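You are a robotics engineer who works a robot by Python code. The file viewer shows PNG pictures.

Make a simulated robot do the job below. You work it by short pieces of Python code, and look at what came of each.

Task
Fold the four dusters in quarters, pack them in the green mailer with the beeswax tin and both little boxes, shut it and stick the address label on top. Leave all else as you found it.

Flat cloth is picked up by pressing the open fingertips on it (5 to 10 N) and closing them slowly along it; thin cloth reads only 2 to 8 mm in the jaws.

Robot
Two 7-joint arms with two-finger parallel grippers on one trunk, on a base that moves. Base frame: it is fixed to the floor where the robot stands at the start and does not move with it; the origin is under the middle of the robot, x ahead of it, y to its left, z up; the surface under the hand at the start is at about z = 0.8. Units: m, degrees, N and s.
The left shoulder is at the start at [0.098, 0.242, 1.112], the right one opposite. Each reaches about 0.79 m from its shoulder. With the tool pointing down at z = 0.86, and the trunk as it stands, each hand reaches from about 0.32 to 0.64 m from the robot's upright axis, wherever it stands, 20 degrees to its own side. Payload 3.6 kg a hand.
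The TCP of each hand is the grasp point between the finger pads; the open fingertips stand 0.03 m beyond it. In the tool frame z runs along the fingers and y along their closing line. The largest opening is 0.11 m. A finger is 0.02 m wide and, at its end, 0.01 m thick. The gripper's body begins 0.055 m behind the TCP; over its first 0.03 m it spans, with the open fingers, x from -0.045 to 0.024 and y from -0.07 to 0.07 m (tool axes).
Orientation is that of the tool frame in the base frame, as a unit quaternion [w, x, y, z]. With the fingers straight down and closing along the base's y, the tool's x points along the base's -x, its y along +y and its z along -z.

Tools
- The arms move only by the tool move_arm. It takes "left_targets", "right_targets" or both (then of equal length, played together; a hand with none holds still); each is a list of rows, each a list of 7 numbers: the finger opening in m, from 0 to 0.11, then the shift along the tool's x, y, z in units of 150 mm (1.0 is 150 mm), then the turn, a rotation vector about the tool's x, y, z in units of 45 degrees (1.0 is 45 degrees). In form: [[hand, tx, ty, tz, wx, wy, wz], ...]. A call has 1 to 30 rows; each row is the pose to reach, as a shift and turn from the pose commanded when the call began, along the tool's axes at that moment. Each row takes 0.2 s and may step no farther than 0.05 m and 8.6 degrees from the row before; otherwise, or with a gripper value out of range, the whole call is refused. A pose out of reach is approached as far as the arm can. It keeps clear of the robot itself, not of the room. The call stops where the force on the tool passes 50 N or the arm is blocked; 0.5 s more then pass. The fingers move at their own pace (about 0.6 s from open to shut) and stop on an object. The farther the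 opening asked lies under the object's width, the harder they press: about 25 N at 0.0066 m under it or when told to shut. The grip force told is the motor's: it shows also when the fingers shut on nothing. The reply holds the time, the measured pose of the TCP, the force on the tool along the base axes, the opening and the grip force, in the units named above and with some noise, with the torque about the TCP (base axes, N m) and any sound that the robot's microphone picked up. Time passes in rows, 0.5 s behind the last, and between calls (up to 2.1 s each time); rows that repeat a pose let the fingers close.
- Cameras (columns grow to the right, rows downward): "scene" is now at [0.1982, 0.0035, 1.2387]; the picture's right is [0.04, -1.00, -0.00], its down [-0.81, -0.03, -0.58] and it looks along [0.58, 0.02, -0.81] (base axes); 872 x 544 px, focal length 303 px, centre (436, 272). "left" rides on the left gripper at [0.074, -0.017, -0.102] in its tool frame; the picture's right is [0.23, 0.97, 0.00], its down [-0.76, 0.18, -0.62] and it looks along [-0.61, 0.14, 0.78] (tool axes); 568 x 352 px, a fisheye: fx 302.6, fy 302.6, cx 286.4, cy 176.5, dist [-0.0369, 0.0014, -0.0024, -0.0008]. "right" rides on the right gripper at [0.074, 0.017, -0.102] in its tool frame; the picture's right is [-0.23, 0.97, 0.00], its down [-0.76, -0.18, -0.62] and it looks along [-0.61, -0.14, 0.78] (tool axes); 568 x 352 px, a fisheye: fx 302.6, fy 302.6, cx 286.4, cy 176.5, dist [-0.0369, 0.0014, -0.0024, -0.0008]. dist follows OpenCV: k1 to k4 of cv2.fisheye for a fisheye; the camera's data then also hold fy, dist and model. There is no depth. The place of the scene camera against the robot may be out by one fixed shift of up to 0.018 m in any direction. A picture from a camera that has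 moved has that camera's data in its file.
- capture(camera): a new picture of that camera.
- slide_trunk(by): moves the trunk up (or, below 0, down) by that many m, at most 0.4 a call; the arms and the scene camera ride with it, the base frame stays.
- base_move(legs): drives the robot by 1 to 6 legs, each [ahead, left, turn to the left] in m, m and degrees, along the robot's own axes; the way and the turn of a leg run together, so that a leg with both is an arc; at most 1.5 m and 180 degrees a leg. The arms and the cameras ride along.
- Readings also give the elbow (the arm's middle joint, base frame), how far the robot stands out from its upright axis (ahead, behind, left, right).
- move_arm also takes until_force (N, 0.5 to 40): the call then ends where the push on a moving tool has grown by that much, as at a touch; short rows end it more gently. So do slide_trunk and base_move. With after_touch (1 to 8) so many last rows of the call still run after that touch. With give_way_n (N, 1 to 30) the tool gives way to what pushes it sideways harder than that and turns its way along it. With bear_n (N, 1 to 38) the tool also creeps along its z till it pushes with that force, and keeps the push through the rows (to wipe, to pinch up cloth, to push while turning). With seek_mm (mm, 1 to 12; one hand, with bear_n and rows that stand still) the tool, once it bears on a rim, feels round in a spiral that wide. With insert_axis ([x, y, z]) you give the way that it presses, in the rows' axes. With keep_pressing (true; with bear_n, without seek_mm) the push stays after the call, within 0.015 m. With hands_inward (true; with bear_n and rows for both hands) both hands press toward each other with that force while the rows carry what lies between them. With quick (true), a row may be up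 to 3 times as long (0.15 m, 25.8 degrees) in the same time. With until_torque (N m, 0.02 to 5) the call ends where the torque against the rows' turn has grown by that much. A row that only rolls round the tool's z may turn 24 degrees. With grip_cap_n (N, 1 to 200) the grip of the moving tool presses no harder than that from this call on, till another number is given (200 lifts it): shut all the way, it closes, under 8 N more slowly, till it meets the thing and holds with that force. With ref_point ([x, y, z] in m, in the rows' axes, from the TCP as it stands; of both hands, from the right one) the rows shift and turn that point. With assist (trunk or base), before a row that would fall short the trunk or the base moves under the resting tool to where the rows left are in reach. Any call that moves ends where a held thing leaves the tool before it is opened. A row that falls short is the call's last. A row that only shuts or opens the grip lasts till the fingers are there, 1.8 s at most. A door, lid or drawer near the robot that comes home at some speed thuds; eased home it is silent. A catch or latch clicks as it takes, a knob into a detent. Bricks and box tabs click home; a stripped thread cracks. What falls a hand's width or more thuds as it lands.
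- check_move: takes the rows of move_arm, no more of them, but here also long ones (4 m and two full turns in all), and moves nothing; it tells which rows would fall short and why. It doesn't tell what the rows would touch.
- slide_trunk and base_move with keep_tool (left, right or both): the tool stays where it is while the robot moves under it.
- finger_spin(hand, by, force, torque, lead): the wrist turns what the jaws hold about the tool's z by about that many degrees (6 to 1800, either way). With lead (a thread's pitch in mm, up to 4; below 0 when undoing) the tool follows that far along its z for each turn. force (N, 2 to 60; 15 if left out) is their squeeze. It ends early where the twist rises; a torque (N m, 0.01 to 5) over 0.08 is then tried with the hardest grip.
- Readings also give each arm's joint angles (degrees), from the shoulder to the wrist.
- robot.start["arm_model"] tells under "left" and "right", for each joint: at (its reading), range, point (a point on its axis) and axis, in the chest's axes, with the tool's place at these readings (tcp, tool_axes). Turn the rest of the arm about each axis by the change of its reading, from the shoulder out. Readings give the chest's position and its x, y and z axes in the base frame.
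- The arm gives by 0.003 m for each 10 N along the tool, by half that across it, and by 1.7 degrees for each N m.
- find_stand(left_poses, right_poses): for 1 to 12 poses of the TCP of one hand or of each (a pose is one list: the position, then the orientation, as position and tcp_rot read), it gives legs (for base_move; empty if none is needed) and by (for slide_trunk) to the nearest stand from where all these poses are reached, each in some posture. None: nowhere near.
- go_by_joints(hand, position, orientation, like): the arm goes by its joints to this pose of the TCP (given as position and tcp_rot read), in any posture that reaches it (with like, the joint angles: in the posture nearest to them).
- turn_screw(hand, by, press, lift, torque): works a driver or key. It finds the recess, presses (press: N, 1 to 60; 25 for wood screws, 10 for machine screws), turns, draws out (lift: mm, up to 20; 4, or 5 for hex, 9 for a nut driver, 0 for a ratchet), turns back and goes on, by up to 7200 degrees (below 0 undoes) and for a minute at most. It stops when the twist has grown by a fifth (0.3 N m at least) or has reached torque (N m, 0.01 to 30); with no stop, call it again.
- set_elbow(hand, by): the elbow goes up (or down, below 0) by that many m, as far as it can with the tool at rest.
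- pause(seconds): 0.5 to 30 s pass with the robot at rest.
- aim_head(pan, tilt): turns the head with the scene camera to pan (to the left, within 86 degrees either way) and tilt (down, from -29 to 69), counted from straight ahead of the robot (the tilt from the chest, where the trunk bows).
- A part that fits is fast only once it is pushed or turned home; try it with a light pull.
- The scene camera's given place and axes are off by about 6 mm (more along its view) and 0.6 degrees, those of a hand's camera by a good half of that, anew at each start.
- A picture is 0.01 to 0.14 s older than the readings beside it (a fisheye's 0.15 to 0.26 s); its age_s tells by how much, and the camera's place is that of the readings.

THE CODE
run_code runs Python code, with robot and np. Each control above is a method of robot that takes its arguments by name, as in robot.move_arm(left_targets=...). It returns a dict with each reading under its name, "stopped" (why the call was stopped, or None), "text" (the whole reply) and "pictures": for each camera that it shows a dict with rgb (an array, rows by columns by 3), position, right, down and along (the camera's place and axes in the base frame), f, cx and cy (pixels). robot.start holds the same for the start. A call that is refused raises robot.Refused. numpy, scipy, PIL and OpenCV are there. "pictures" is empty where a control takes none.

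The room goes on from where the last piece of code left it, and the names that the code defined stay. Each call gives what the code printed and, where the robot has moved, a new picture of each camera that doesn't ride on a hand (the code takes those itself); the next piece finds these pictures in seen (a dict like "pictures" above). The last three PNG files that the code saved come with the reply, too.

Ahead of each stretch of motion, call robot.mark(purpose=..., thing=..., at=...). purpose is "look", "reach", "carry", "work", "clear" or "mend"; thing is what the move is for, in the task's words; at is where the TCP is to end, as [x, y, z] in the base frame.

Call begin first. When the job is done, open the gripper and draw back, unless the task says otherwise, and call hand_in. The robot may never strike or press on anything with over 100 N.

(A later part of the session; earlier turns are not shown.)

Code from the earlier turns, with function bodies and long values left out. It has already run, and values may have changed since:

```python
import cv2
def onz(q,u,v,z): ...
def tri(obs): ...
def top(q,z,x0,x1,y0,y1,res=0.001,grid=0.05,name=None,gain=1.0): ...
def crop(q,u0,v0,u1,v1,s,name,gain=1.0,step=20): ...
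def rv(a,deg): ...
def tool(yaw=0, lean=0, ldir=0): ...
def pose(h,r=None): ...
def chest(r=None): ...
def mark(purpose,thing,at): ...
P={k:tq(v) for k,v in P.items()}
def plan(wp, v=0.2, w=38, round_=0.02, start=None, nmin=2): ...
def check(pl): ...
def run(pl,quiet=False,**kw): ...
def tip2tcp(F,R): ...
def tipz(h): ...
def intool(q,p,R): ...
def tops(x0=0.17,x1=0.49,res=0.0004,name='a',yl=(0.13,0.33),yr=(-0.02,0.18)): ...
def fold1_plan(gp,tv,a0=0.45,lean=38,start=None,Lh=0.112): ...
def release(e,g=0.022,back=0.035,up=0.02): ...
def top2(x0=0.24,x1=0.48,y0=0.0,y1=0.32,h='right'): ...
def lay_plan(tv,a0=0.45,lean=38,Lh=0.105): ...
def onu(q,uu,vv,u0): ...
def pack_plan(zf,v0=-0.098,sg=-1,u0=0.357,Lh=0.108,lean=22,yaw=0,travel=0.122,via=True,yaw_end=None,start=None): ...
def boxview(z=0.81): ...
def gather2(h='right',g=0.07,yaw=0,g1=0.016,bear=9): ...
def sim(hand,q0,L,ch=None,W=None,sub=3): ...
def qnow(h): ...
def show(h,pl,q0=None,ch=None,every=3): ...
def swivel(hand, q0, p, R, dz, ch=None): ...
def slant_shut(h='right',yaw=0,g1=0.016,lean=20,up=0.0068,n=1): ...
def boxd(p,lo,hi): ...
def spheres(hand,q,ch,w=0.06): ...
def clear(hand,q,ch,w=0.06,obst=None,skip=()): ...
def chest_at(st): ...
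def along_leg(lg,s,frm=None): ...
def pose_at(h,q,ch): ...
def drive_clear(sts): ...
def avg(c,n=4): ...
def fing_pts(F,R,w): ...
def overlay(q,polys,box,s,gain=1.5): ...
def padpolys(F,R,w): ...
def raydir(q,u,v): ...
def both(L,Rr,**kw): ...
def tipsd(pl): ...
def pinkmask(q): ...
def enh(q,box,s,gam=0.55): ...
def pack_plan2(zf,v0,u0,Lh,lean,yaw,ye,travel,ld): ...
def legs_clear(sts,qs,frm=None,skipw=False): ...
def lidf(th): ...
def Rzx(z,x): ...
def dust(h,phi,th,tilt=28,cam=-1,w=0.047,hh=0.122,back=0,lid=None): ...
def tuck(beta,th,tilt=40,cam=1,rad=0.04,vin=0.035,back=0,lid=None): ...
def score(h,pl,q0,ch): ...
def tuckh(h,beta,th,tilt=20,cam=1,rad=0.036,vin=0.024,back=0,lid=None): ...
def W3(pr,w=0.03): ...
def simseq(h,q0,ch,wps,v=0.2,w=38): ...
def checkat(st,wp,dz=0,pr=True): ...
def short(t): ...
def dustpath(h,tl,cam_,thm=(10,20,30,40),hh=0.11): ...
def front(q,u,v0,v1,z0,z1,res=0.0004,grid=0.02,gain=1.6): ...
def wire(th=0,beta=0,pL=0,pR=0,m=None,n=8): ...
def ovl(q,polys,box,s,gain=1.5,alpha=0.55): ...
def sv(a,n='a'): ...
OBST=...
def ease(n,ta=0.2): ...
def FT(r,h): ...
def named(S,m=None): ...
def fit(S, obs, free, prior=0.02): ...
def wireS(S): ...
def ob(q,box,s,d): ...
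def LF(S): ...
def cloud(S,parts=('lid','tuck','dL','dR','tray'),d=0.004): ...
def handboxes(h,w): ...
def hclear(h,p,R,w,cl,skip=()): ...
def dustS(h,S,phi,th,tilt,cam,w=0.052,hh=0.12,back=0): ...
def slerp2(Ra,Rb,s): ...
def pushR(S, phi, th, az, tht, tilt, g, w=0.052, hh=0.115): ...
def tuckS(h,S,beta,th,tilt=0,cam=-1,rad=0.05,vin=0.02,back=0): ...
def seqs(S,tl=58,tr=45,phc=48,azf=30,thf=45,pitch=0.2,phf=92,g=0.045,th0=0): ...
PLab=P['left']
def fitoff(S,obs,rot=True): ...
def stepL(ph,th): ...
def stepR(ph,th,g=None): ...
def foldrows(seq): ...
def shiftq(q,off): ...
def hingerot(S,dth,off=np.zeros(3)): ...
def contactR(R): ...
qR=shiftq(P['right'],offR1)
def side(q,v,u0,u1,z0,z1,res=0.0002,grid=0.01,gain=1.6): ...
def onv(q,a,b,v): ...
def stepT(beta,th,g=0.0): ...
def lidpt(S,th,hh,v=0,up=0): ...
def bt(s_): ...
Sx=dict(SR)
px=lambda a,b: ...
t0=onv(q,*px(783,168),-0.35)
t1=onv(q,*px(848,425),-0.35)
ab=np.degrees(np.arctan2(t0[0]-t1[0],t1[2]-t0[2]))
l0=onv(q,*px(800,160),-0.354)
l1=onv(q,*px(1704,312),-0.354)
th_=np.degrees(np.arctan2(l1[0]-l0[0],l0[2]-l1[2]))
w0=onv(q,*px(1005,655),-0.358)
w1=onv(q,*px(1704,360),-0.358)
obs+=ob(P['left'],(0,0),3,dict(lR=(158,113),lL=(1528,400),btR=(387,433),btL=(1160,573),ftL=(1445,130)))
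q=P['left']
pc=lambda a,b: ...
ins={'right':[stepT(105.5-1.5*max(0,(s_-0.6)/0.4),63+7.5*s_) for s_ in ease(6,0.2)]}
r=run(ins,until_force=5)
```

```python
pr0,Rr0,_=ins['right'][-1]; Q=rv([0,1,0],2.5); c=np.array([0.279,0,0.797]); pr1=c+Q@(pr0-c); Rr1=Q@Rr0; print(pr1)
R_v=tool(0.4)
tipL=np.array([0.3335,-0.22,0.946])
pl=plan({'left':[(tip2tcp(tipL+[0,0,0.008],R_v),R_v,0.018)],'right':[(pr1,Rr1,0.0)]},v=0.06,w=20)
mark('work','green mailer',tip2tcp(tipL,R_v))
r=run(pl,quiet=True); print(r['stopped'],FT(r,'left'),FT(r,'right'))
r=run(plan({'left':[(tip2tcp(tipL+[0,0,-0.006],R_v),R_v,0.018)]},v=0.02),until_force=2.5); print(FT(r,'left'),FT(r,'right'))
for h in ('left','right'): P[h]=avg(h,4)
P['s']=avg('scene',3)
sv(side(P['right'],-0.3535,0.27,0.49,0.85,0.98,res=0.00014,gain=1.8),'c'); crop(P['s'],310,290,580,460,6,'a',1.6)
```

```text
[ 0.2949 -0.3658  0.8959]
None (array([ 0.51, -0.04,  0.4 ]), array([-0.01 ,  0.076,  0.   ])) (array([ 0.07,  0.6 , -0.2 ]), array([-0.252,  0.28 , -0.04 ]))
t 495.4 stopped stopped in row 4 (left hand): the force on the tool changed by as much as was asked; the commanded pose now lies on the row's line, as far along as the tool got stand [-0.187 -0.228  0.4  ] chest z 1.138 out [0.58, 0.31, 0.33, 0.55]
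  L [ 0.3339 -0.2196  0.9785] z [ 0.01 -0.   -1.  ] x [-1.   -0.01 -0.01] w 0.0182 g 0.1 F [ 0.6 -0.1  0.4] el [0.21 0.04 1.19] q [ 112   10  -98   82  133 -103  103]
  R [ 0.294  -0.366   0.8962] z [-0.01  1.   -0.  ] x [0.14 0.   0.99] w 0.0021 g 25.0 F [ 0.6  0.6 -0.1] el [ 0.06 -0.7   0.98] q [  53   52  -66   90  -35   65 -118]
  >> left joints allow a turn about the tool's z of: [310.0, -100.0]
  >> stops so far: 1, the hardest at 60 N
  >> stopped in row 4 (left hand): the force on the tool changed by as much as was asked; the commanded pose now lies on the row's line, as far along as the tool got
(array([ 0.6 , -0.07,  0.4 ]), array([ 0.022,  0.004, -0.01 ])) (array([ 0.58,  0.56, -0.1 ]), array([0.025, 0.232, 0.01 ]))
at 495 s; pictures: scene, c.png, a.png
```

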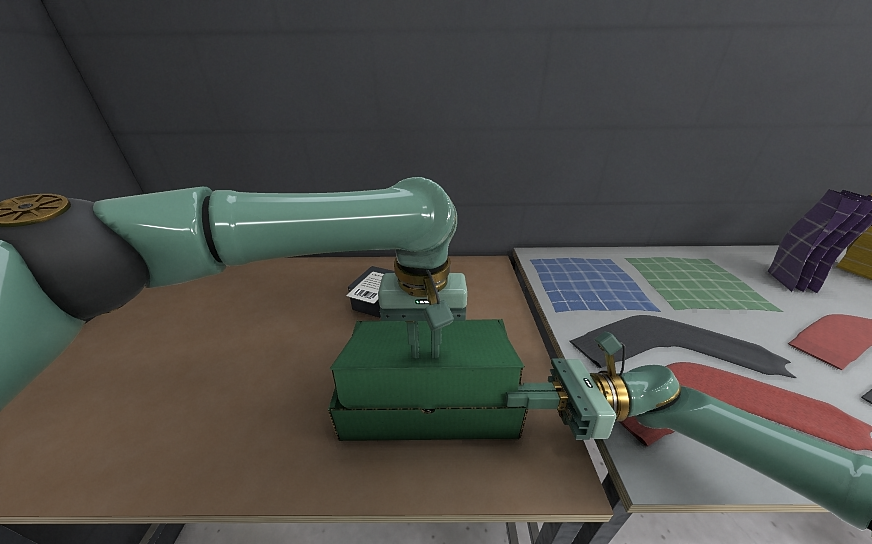

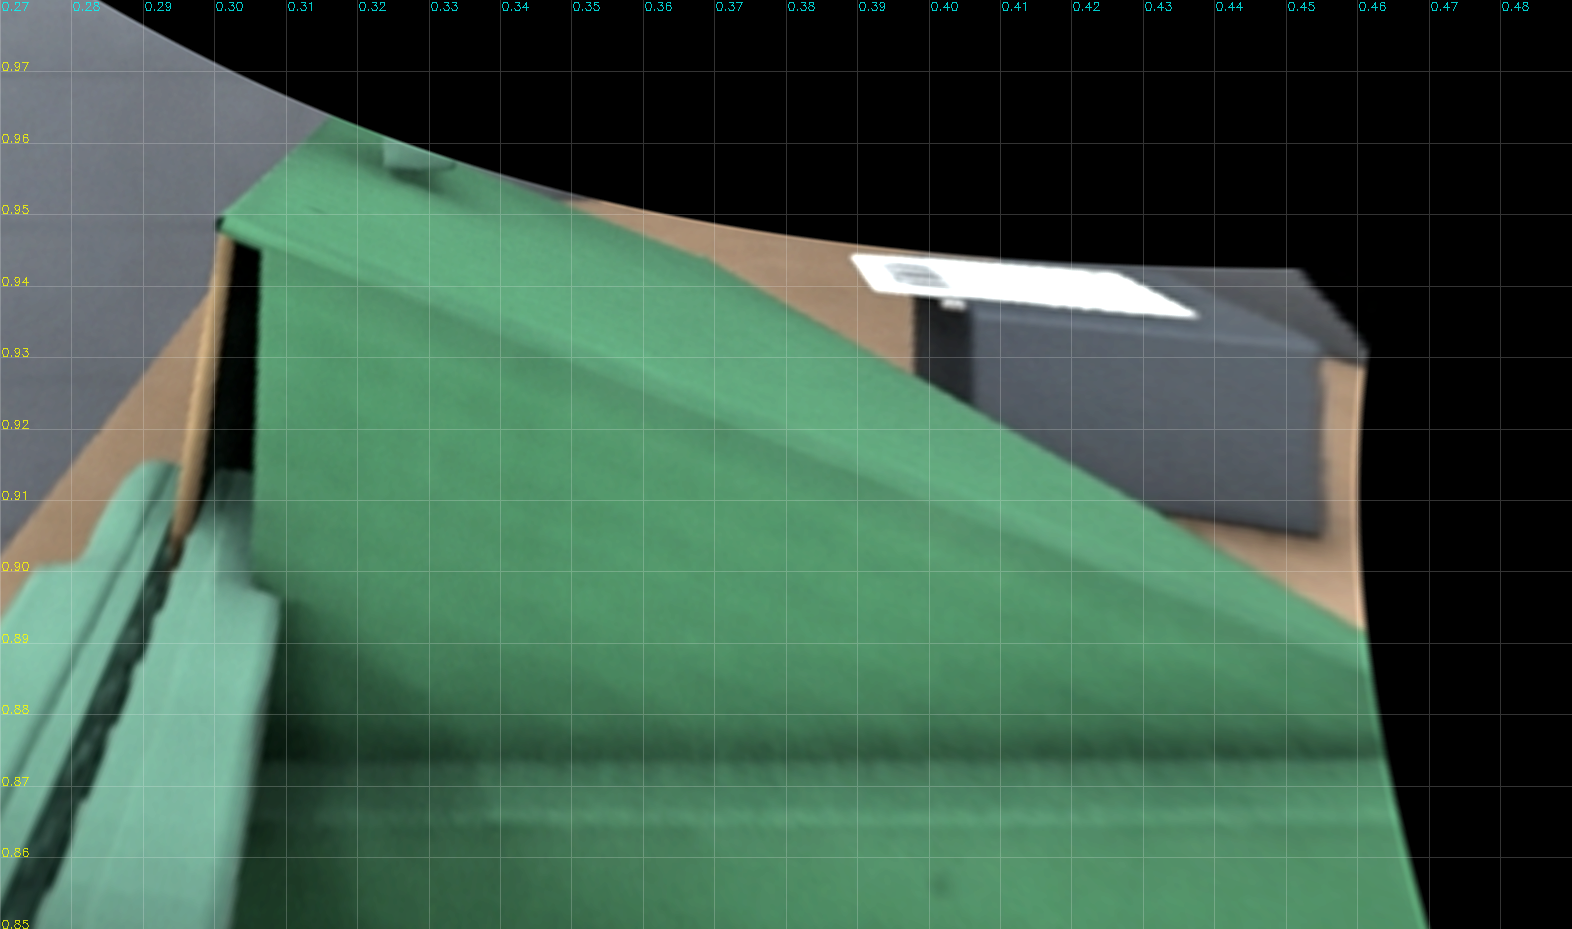

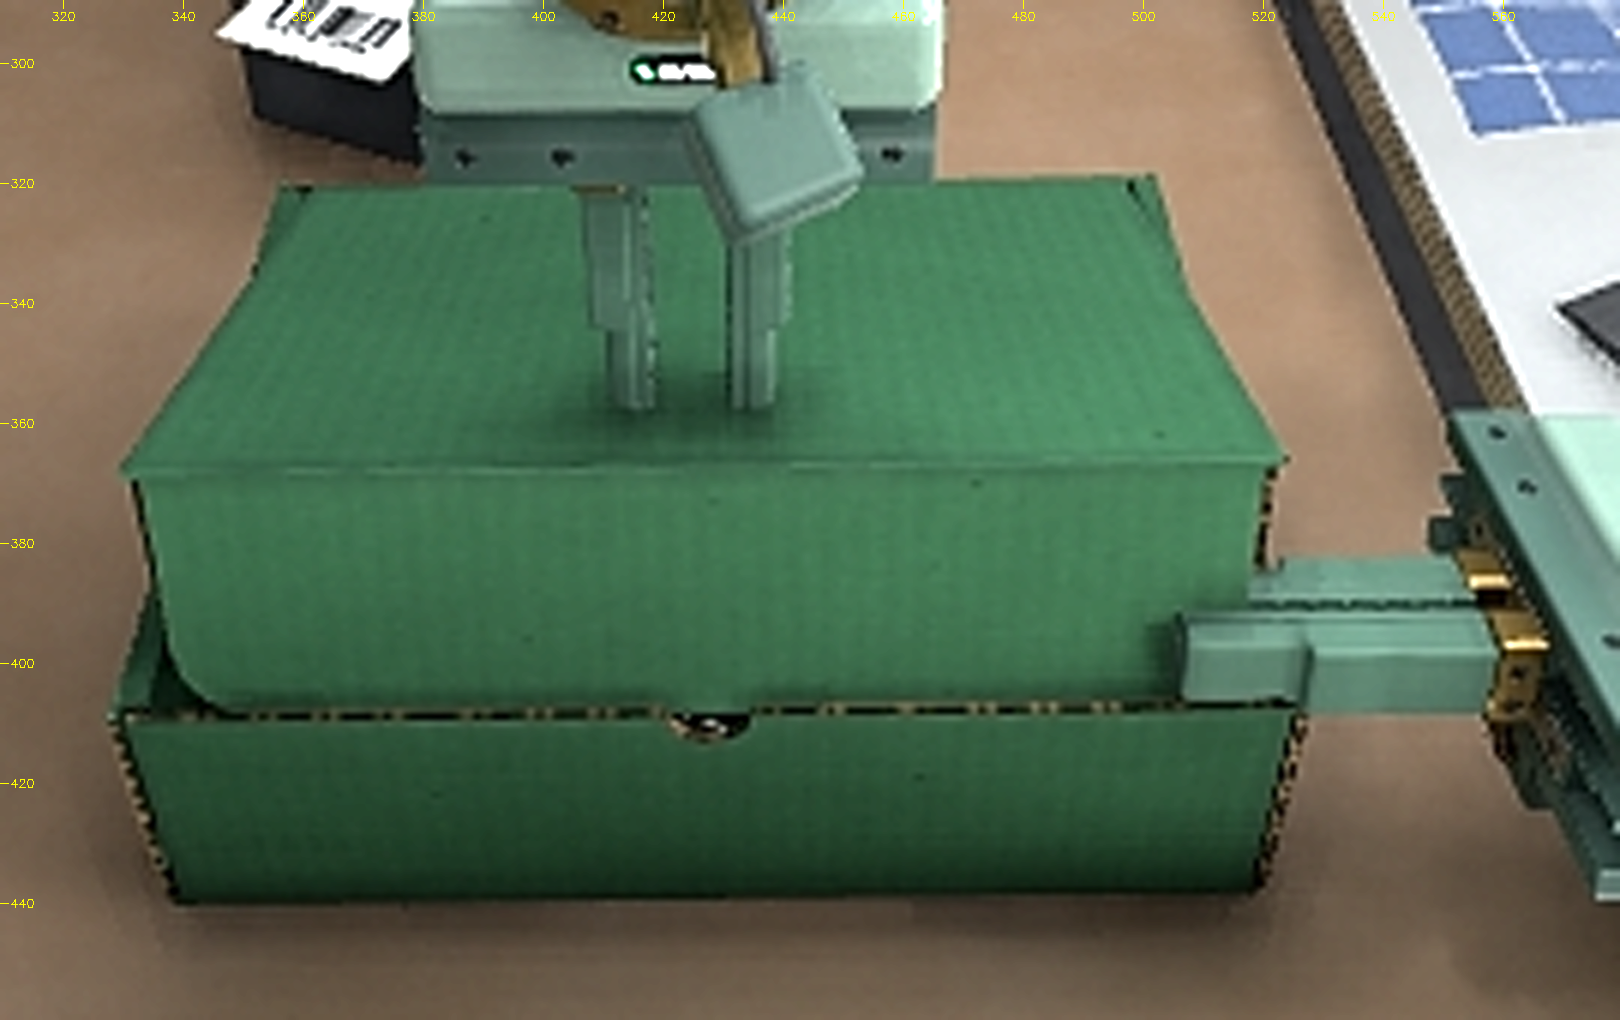

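```python
def arcL(p0,dth,c=np.array([0.479,0,0.886])):
    ct=p0+np.array([-0.01,0,-0.03]); return c+rv([0,-1,0],dth)@(ct-c)+np.array([0.01,0,0.03])
pl0,_=pose('left'); pr0,Rr0=pose('right')
c=np.array([0.478,0,0.882]); Q=rv([0,-1,0],1.05); pr2=c+Q@(pr0-c); Rr2=rv([0,-1,0],0.6)@Rr0
pl2=arcL(pl0,1.35); pr3=pr2+[-0.0022,0,0]; pl3=arcL(pl0,1.6)
rowsR=[((pr0+pr2)/2,Rr2,0.0),(pr2,Rr2,0.0),(pr3,Rr2,0.0),(pr3,Rr2,0.0075),(pr3+[0,-0.004,0.0005],Rr2,0.0075),(pr3+[0,-0.016,0.001],Rr2,0.0075),(pr3+[0,-0.032,0.002],Rr2,0.0075),(pr3+[0,-0.042,0.004],Rr2,0.0075)]
rowsR[2]=(pr3,Rr2,0.0075)
rowsL=[((pl0+pl2)/2,R_v,0.018),(pl2,R_v,0.018)]+[(pl3,R_v,0.018)]*6
mark('clear','green mailer',rowsR[-1][0])
r=run({'left':rowsL,'right':rowsR}); print(FT(r,'left'),FT(r,'right'))
for h in ('left','right'): P[h]=avg(h,4)
P['s']=avg('scene',3)
sv(side(P['right'],-0.3535,0.25,0.47,0.83,0.98,res=0.00014,gain=1.8),'c'); crop(P['s'],310,290,580,460,6,'a',1.6)
```

```text
t 497.5 stopped None stand [-0.187 -0.228  0.4  ] chest z 1.138 out [0.57, 0.31, 0.33, 0.56]
  L [ 0.3314 -0.2202  0.9741] z [-0.01 -0.   -1.  ] x [-1.   -0.01  0.01] w 0.0185 g 0.1 F [-0.3 -0.7  2.5] el [0.21 0.04 1.18] q [ 111   10  -98   82  133 -103  103]
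  R [ 0.2911 -0.4084  0.8968] z [-0.  1. -0.] x [0.12 0.   0.99] w 0.0081 g 0.1 F [-0.   0.3  0.2] el [ 0.04 -0.71  0.99] q [  52   56  -64   88  -36   72 -123]
  >> left joints allow a turn about the tool's z of: [310.0, -100.0]
  >> right joints allow a turn about the tool's z of: [330.0, -60.0]
  >> stops so far: 1, the hardest at 60 N
(array([-0.32, -0.74,  2.5 ]), array([-0.027,  0.049,  0.   ])) (array([-0.01,  0.32,  0.2 ]), array([-0.032, -0.001,  0.   ]))
at 497 s; pictures: scene, c.png, a.png
```

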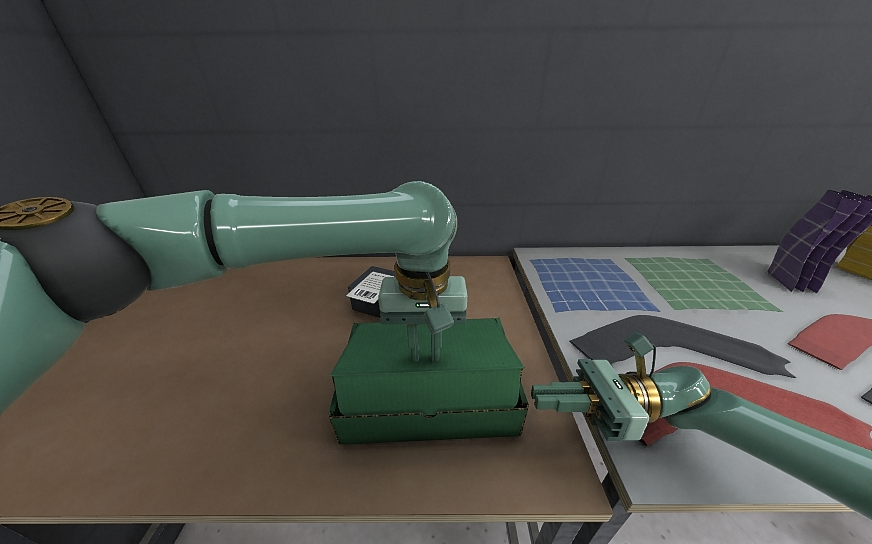

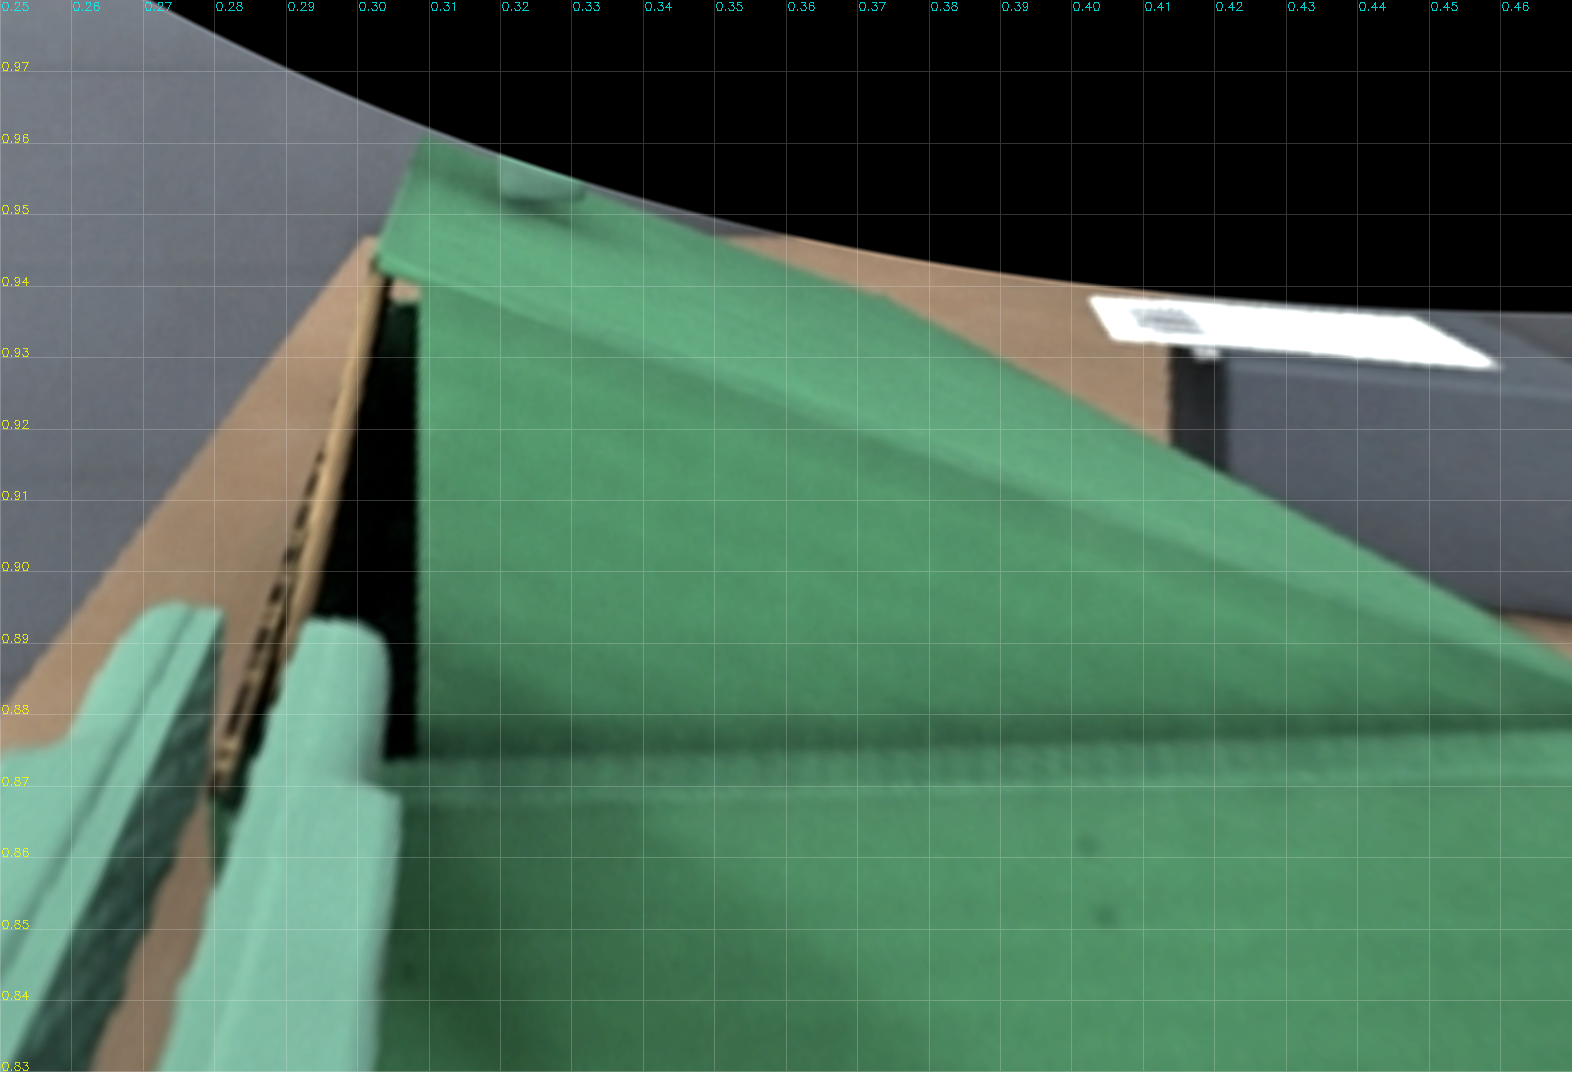

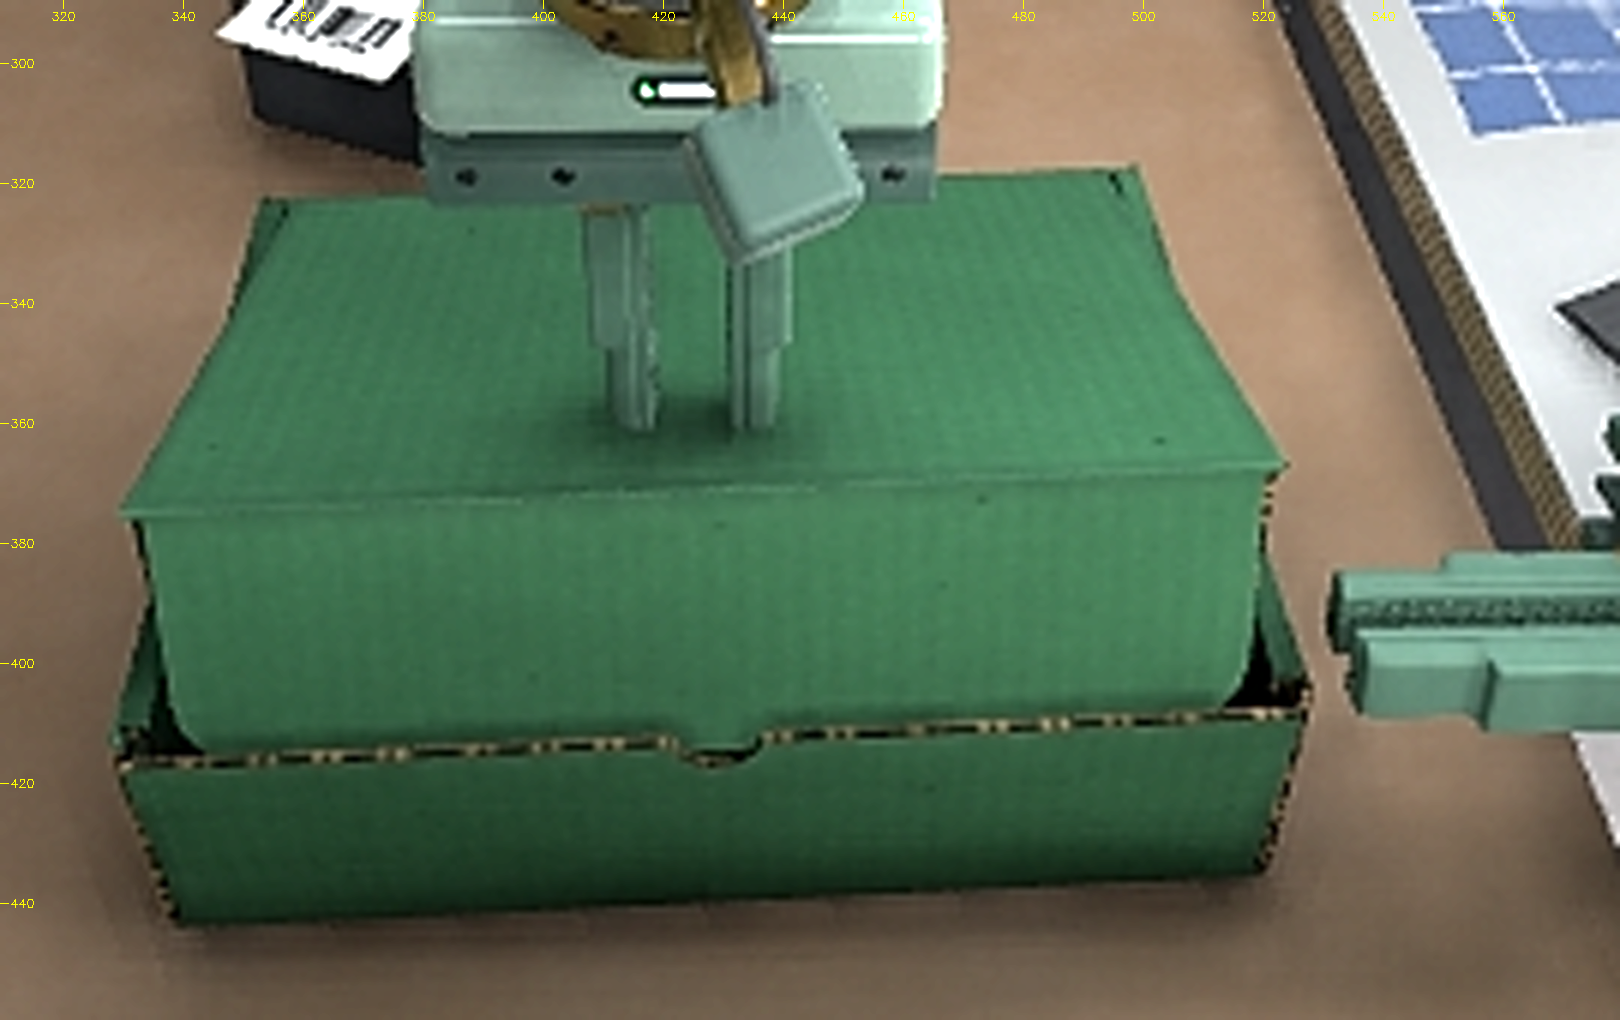

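```python
pl0,_=pose('left'); pr0,Rr0=pose('right')
R_w=tool(-70,10,90)
pR=plan({'right':[((0.295,-0.435,0.925),slerp2(Rr0,R_w,0.2),0.0075),((0.32,-0.45,0.99),R_w,0.0075)]},v=0.12,w=40)
n=len(pR['right']); pR['left']=[(arcL(pl0,16.5*s_),R_v,0.018) for s_ in ease(n,0.25)]
print(n,pR['left'][-1][0]); s,o=score('right',pR,qnow('right'),chest()); print(s,min(clear('right',x[0],chest(),0.01,{'table':OBST['table']}) for x in o))
if check(pR):
    mark('work','green mailer',arcL(pl0,20.3))
    r=run(pR); print(FT(r,'left'))
    P['s']=avg('scene',3); crop(P['s'],310,290,580,460,6,'a',1.6)
```

```text
12 [ 0.3213 -0.2202  0.9269]
{'m': 40, 'j': 4, 'q6': 71, 'err': np.float64(0.0), 'step': 8, 'elz': np.float64(1.0)} (0.051, 'table', 'body')
check: 12 rows every row is in reach
t 500.2 stopped None stand [-0.187 -0.228  0.4  ] chest z 1.1385 out [0.57, 0.31, 0.34, 0.53]
  L [ 0.322  -0.2201  0.9274] z [ 0. -0. -1.] x [-1.   -0.01 -0.  ] w 0.0182 g 0.1 F [1.8 0.  2.3] el [0.21 0.05 1.16] q [ 106   10 -100   85  125  -97  104]
  R [ 0.3209 -0.4496  0.9893] z [-0.    0.17 -0.99] x [-0.34  0.92  0.16] w 0.0081 g 0.0 F [-0.1  0.1 -0.7] el [ 0.12 -0.69  1.16] q [ 107   51  -90  103 -112  103  -90]
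  >> left joints allow a turn about the tool's z of: [310.0, -100.0]
  >> right joints allow a turn about the tool's z of: [290.0, -80.0]
  >> stops so far: 1, the hardest at 60 N
(array([1.77, 0.01, 2.3 ]), array([-0.001,  0.032,  0.01 ]))
at 500 s; pictures: scene, a.png
```

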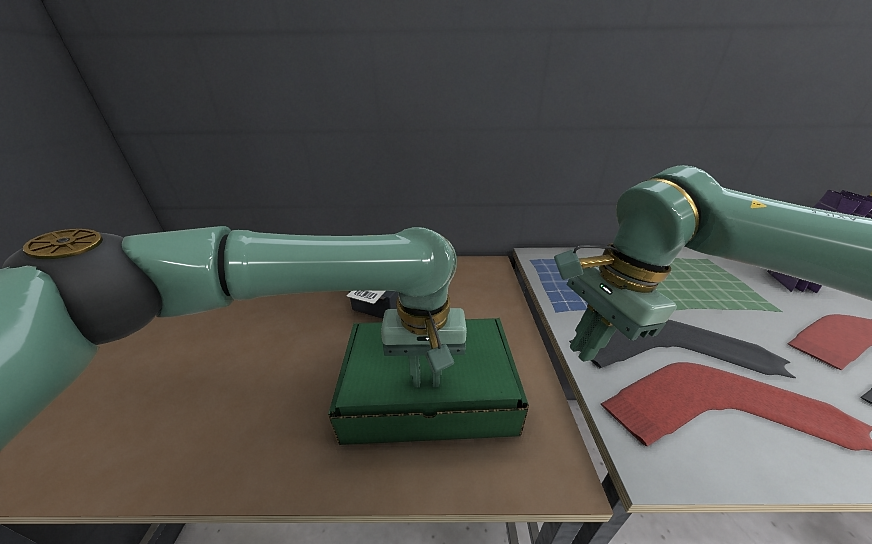

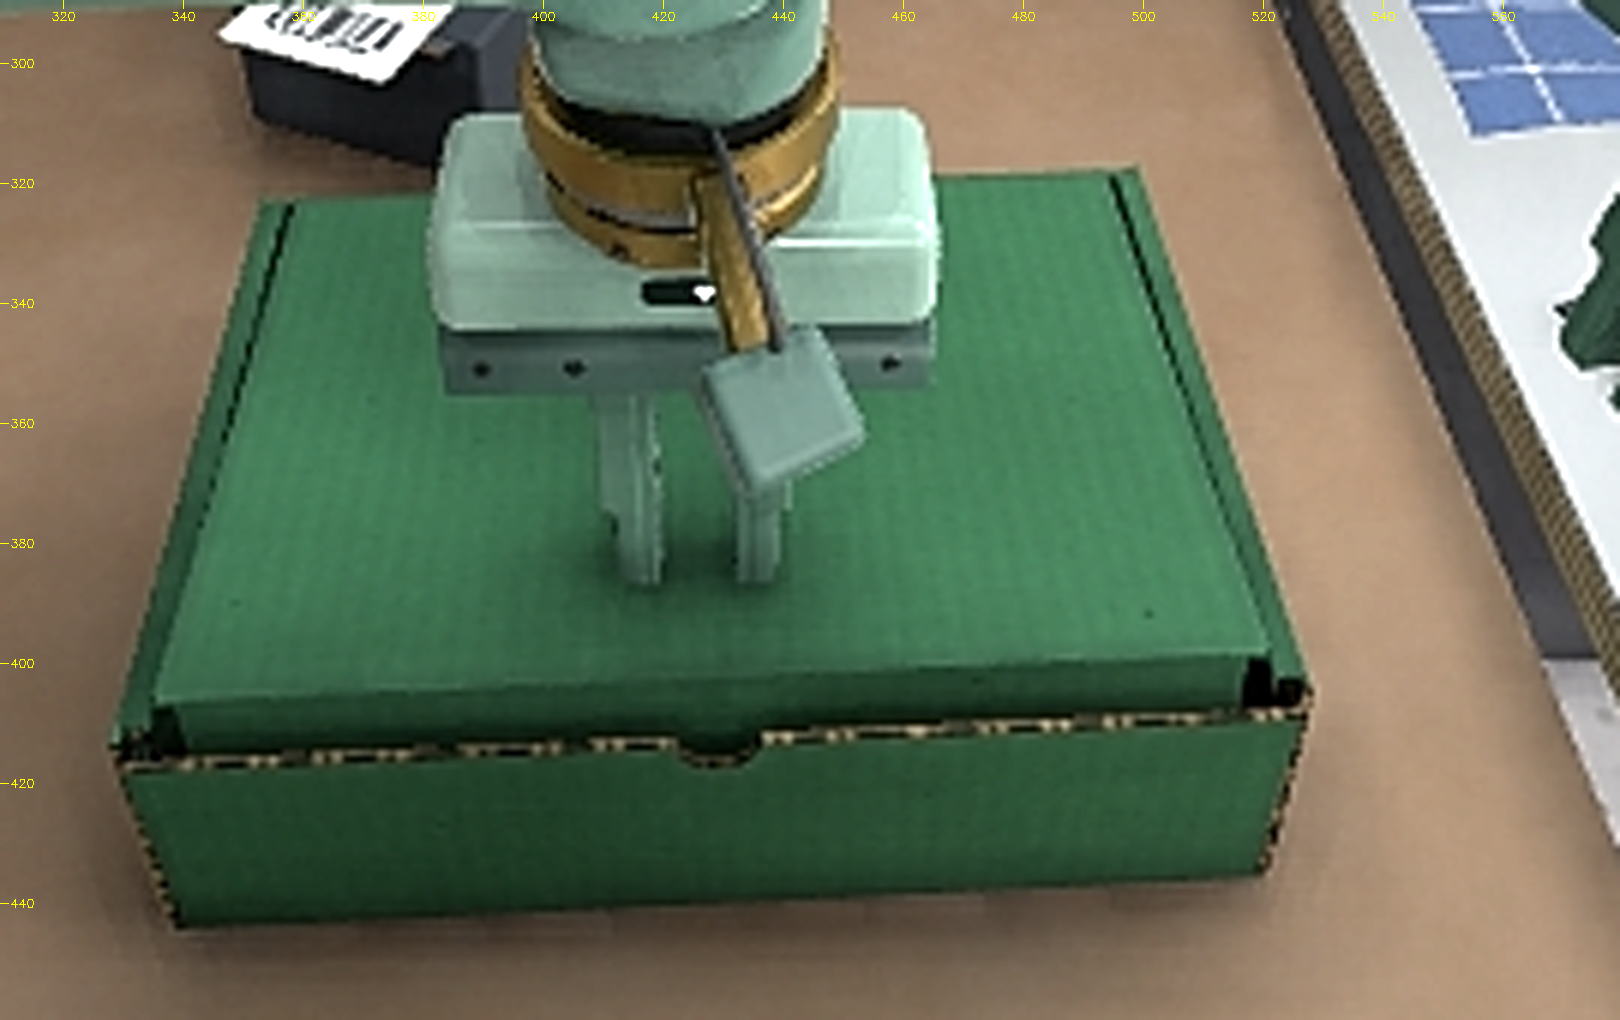

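```python
pl1,_=pose('left')
tgt=np.array([pl1[0]-0.0005,pl1[1],0.909])
mark('work','green mailer',tgt)
r=run(plan({'left':[(tgt,R_v,0.018)]},v=0.02),until_force=10); print(FT(r,'left'))
P['s']=avg('scene',3); crop(P['s'],310,290,580,460,6,'a',1.6)
P['right']=avg('right',3); P['left']=avg('left',3); sv(np.clip(cv2.resize(np.concatenate([P['left']['rgb'],P['right']['rgb']],1),None,fx=1.5,fy=1.5,interpolation=cv2.INTER_CUBIC)*1.3,0,255).astype(np.uint8),'b')
```

```text
t 502.4 stopped stopped in row 7 (left hand): the force on the tool changed by as much as was asked; the commanded pose now lies on the row's line, as far along as the tool got stand [-0.187 -0.228  0.4  ] chest z 1.1385 out [0.57, 0.31, 0.34, 0.53]
  L [ 0.3214 -0.2202  0.9132] z [-0.  0. -1.] x [-1.   -0.01  0.  ] w 0.0182 g 0.0 F [-1.1  0.6  2.2] el [0.21 0.04 1.15] q [ 105   10 -101   85  124  -96  103]
  R [ 0.3208 -0.4496  0.9896] z [-0.    0.17 -0.98] x [-0.34  0.92  0.16] w 0.0081 g 0.0 F [ 0.2 -0.2 -0.4] el [ 0.12 -0.69  1.16] q [ 107   51  -90  103 -112  103  -90]
  >> left joints allow a turn about the tool's z of: [300.0, -100.0]
  >> stops so far: 1, the hardest at 60 N
  >> stopped in row 7 (left hand): the force on the tool changed by as much as was asked; the commanded pose now lies on the row's line, as far along as the tool got
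(array([-1.07,  0.62,  2.2 ]), array([-0.011, -0.038,  0.   ]))
at 502 s; pictures: scene, a.png, b.png
```

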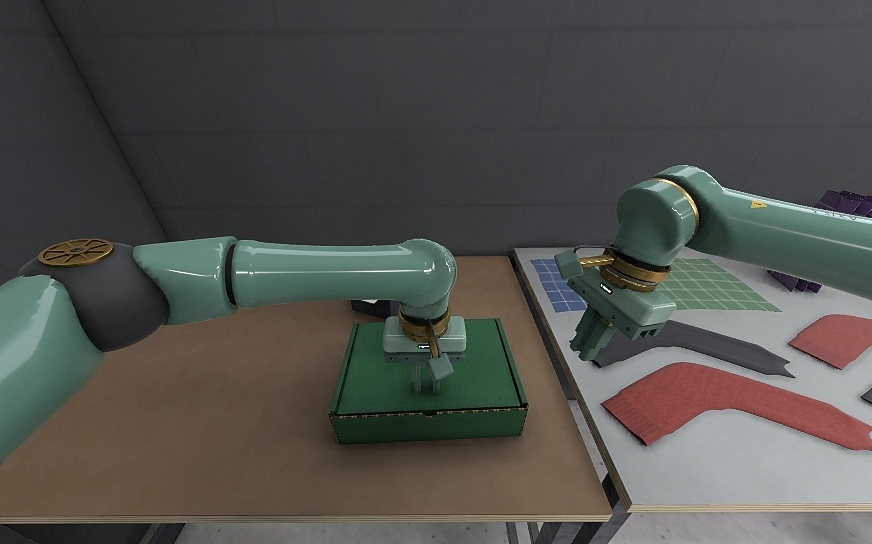

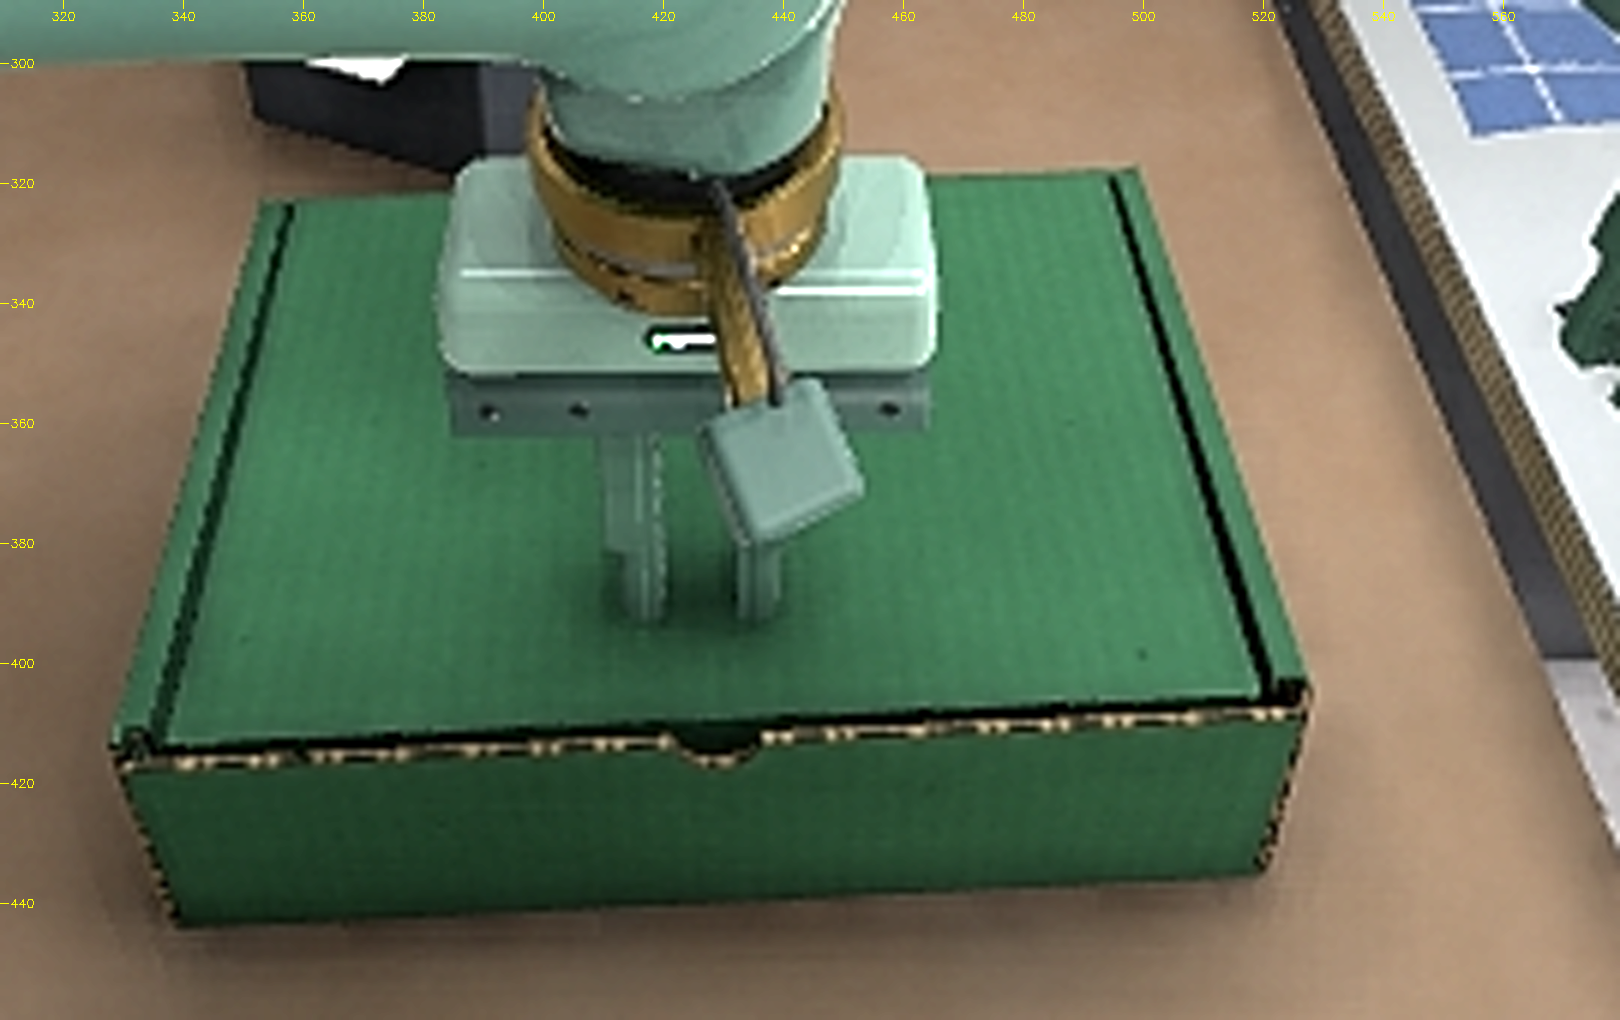

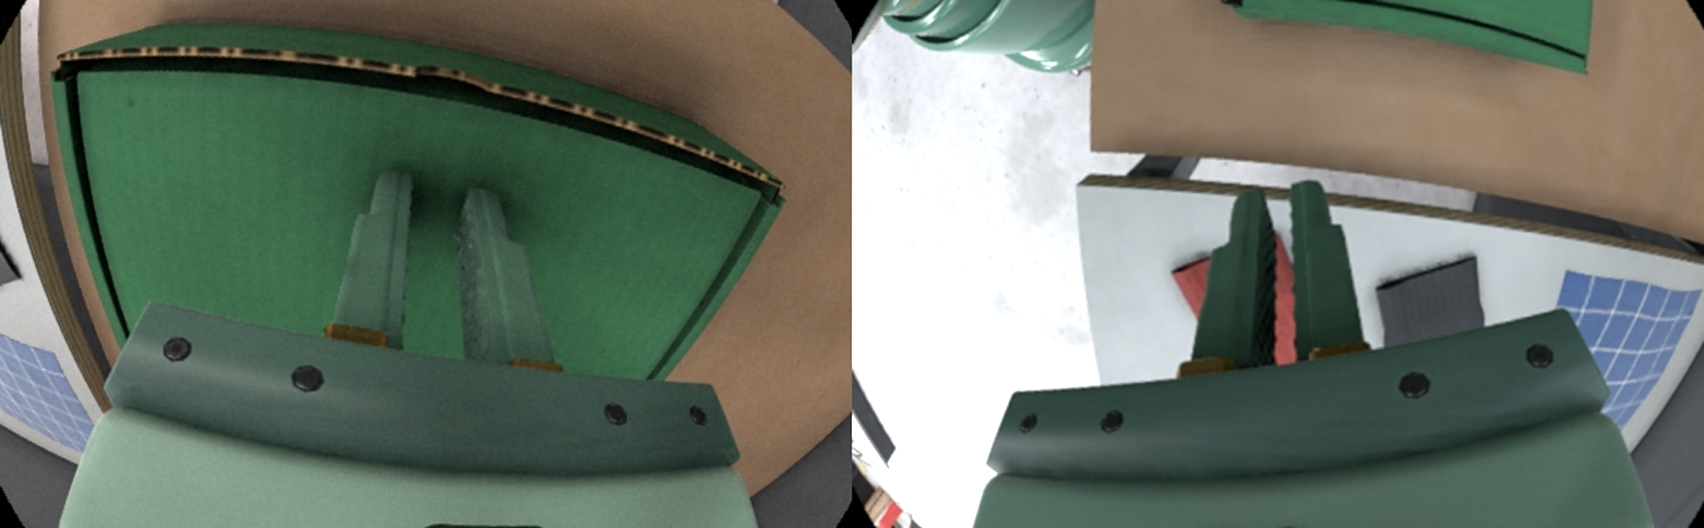

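```python
crop(PLab,345,0,490,110,10,'a',1.2)
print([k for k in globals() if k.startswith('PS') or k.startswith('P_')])
crop(qR if False else q,460,0,568,70,14,'b',1.3) if False else None
```

```text
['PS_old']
at 502 s; pictures: a.png
```

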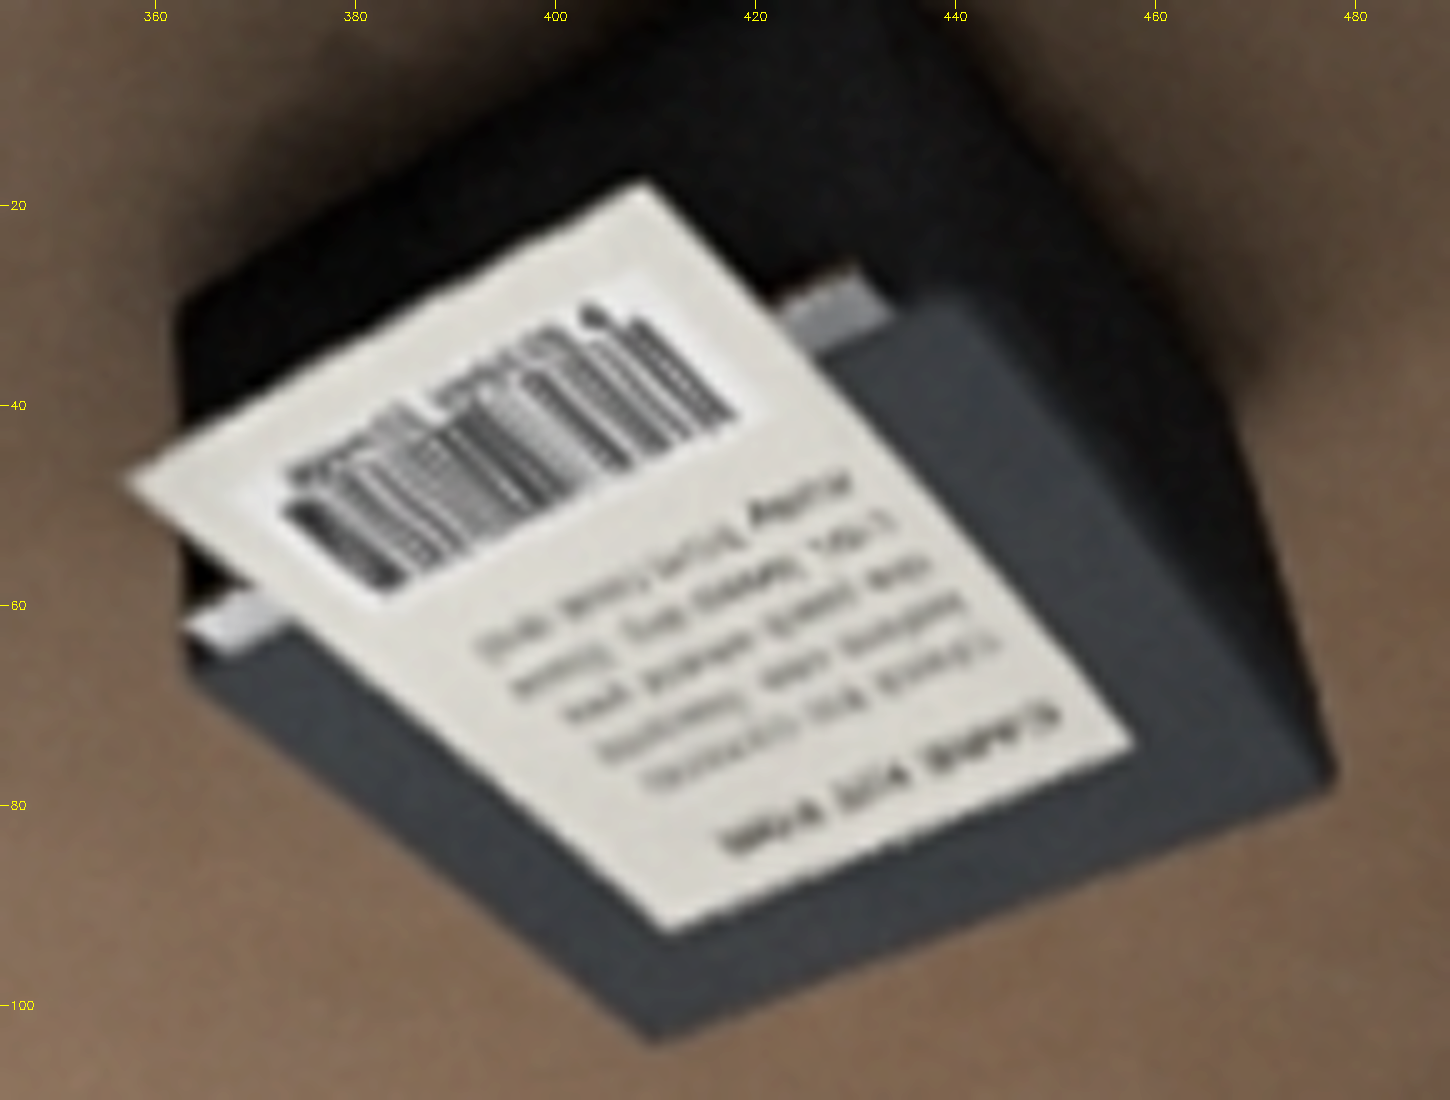

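```python
sc=lambda a,b:(260+(a+0.5)/4-0.5,200+(b+0.5)/4-0.5)
LC={}
for n,(pl_,ps_) in dict(nL=((408.5,17.3),(344,383)),nR=((356.5,47.5),(455,414)),fL=((458,74),(450,285)),fR=((411,93),(554,307))).items():
    x=tri([(PLab,*pl_),(P['s'],*sc(*ps_))]); print(n,x); LC[n]=np.array(x[0] if isinstance(x,tuple) else x)
for z in (0.868,0.872,0.876):
    c={n:onz(PLab,*p,z) for n,p in dict(nL=(408.5,17.3),nR=(356.5,47.5),fL=(458,74),fR=(411,93),pL=(430,25.7),pR=(362,62),dnL=(440,28),dfL=(478.5,77),dfR=(410,104.5),dnR=(363,67)).items()}
    ax=(c['fL']+c['fR']-c['nL']-c['nR'])/2; Ln=np.linalg.norm(ax); ax/=Ln; ay=np.cross([0,0,1],ax); m=(c['nL']+c['nR'])/2
    print(z,'near mid',m.round(4),'az',np.degrees(np.arctan2(ax[1],ax[0])).round(1),'len',Ln.round(4),{n:np.round([(x-m)@ax,(x-m)@ay],4).tolist() for n,x in c.items()})
print('bottom corners',onz(PLab,362,30,0.802).round(4),onz(PLab,467,39,0.802).round(4))
obs=ob(P['s'],(310,290),6,dict(fbL=(177,926),fbR=(1267,873),btL=(261,202),btR=(1138,168)))
SC=fit(dict(u=0.479,v=-0.218,yaw=2.5,th=90,beta=90,pL=90,pR=90),obs,['u','v','yaw'])
```

```text
nL (array([ 0.5788, -0.024 ,  0.8779]), [0.0013, 0.0013])
nR (array([ 0.5498, -0.0937,  0.8778]), [0.0005, 0.0005])
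fL (array([ 0.6837, -0.0678,  0.8787]), [0.0012, 0.0012])
fR (array([ 0.6549, -0.1385,  0.8791]), [0.0014, 0.0014])
0.868 near mid [ 0.5683 -0.0659  0.868 ] az -23.1 len 0.1189 {'nL': [-0.0008, 0.0393], 'nR': [0.0008, -0.0393], 'fL': [0.1182, 0.0397], 'fR': [0.1195, -0.0397], 'pL': [0.0231, 0.0523], 'pR': [0.0252, -0.0523], 'dnL': [0.0324, 0.0602], 'dfL': [0.1393, 0.0631], 'dfR': [0.1442, -0.0576], 'dnR': [0.0335, -0.058]}
0.872 near mid [ 0.5663 -0.0626  0.872 ] az -23.1 len 0.117 {'nL': [-0.0008, 0.0387], 'nR': [0.0008, -0.0387], 'fL': [0.1164, 0.0391], 'fR': [0.1176, -0.0391], 'pL': [0.0228, 0.0514], 'pR': [0.0248, -0.0515], 'dnL': [0.0319, 0.0593], 'dfL': [0.1371, 0.0622], 'dfR': [0.1419, -0.0567], 'dnR': [0.033, -0.0571]}
0.876 near mid [ 0.5644 -0.0594  0.876 ] az -23.1 len 0.1152 {'nL': [-0.0008, 0.0381], 'nR': [0.0008, -0.0381], 'fL': [0.1145, 0.0385], 'fR': [0.1158, -0.0385], 'pL': [0.0224, 0.0506], 'pR': [0.0244, -0.0507], 'dnL': [0.0314, 0.0583], 'dfL': [0.135, 0.0612], 'dfR': [0.1397, -0.0558], 'dnR': [0.0325, -0.0562]}
bottom corners [ 0.5739 -0.1271  0.802 ] [ 0.715  -0.0583  0.802 ]
{'u': 0.4818, 'v': -0.2152, 'yaw': 2.2562, 'th': 90, 'beta': 90, 'pL': 90, 'pR': 90} res [-0.   0.4 -0.2 -0.1  0.2 -0.3  0.1 -0.2]
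at 502 s; pictures: none, as the robot has not moved
```

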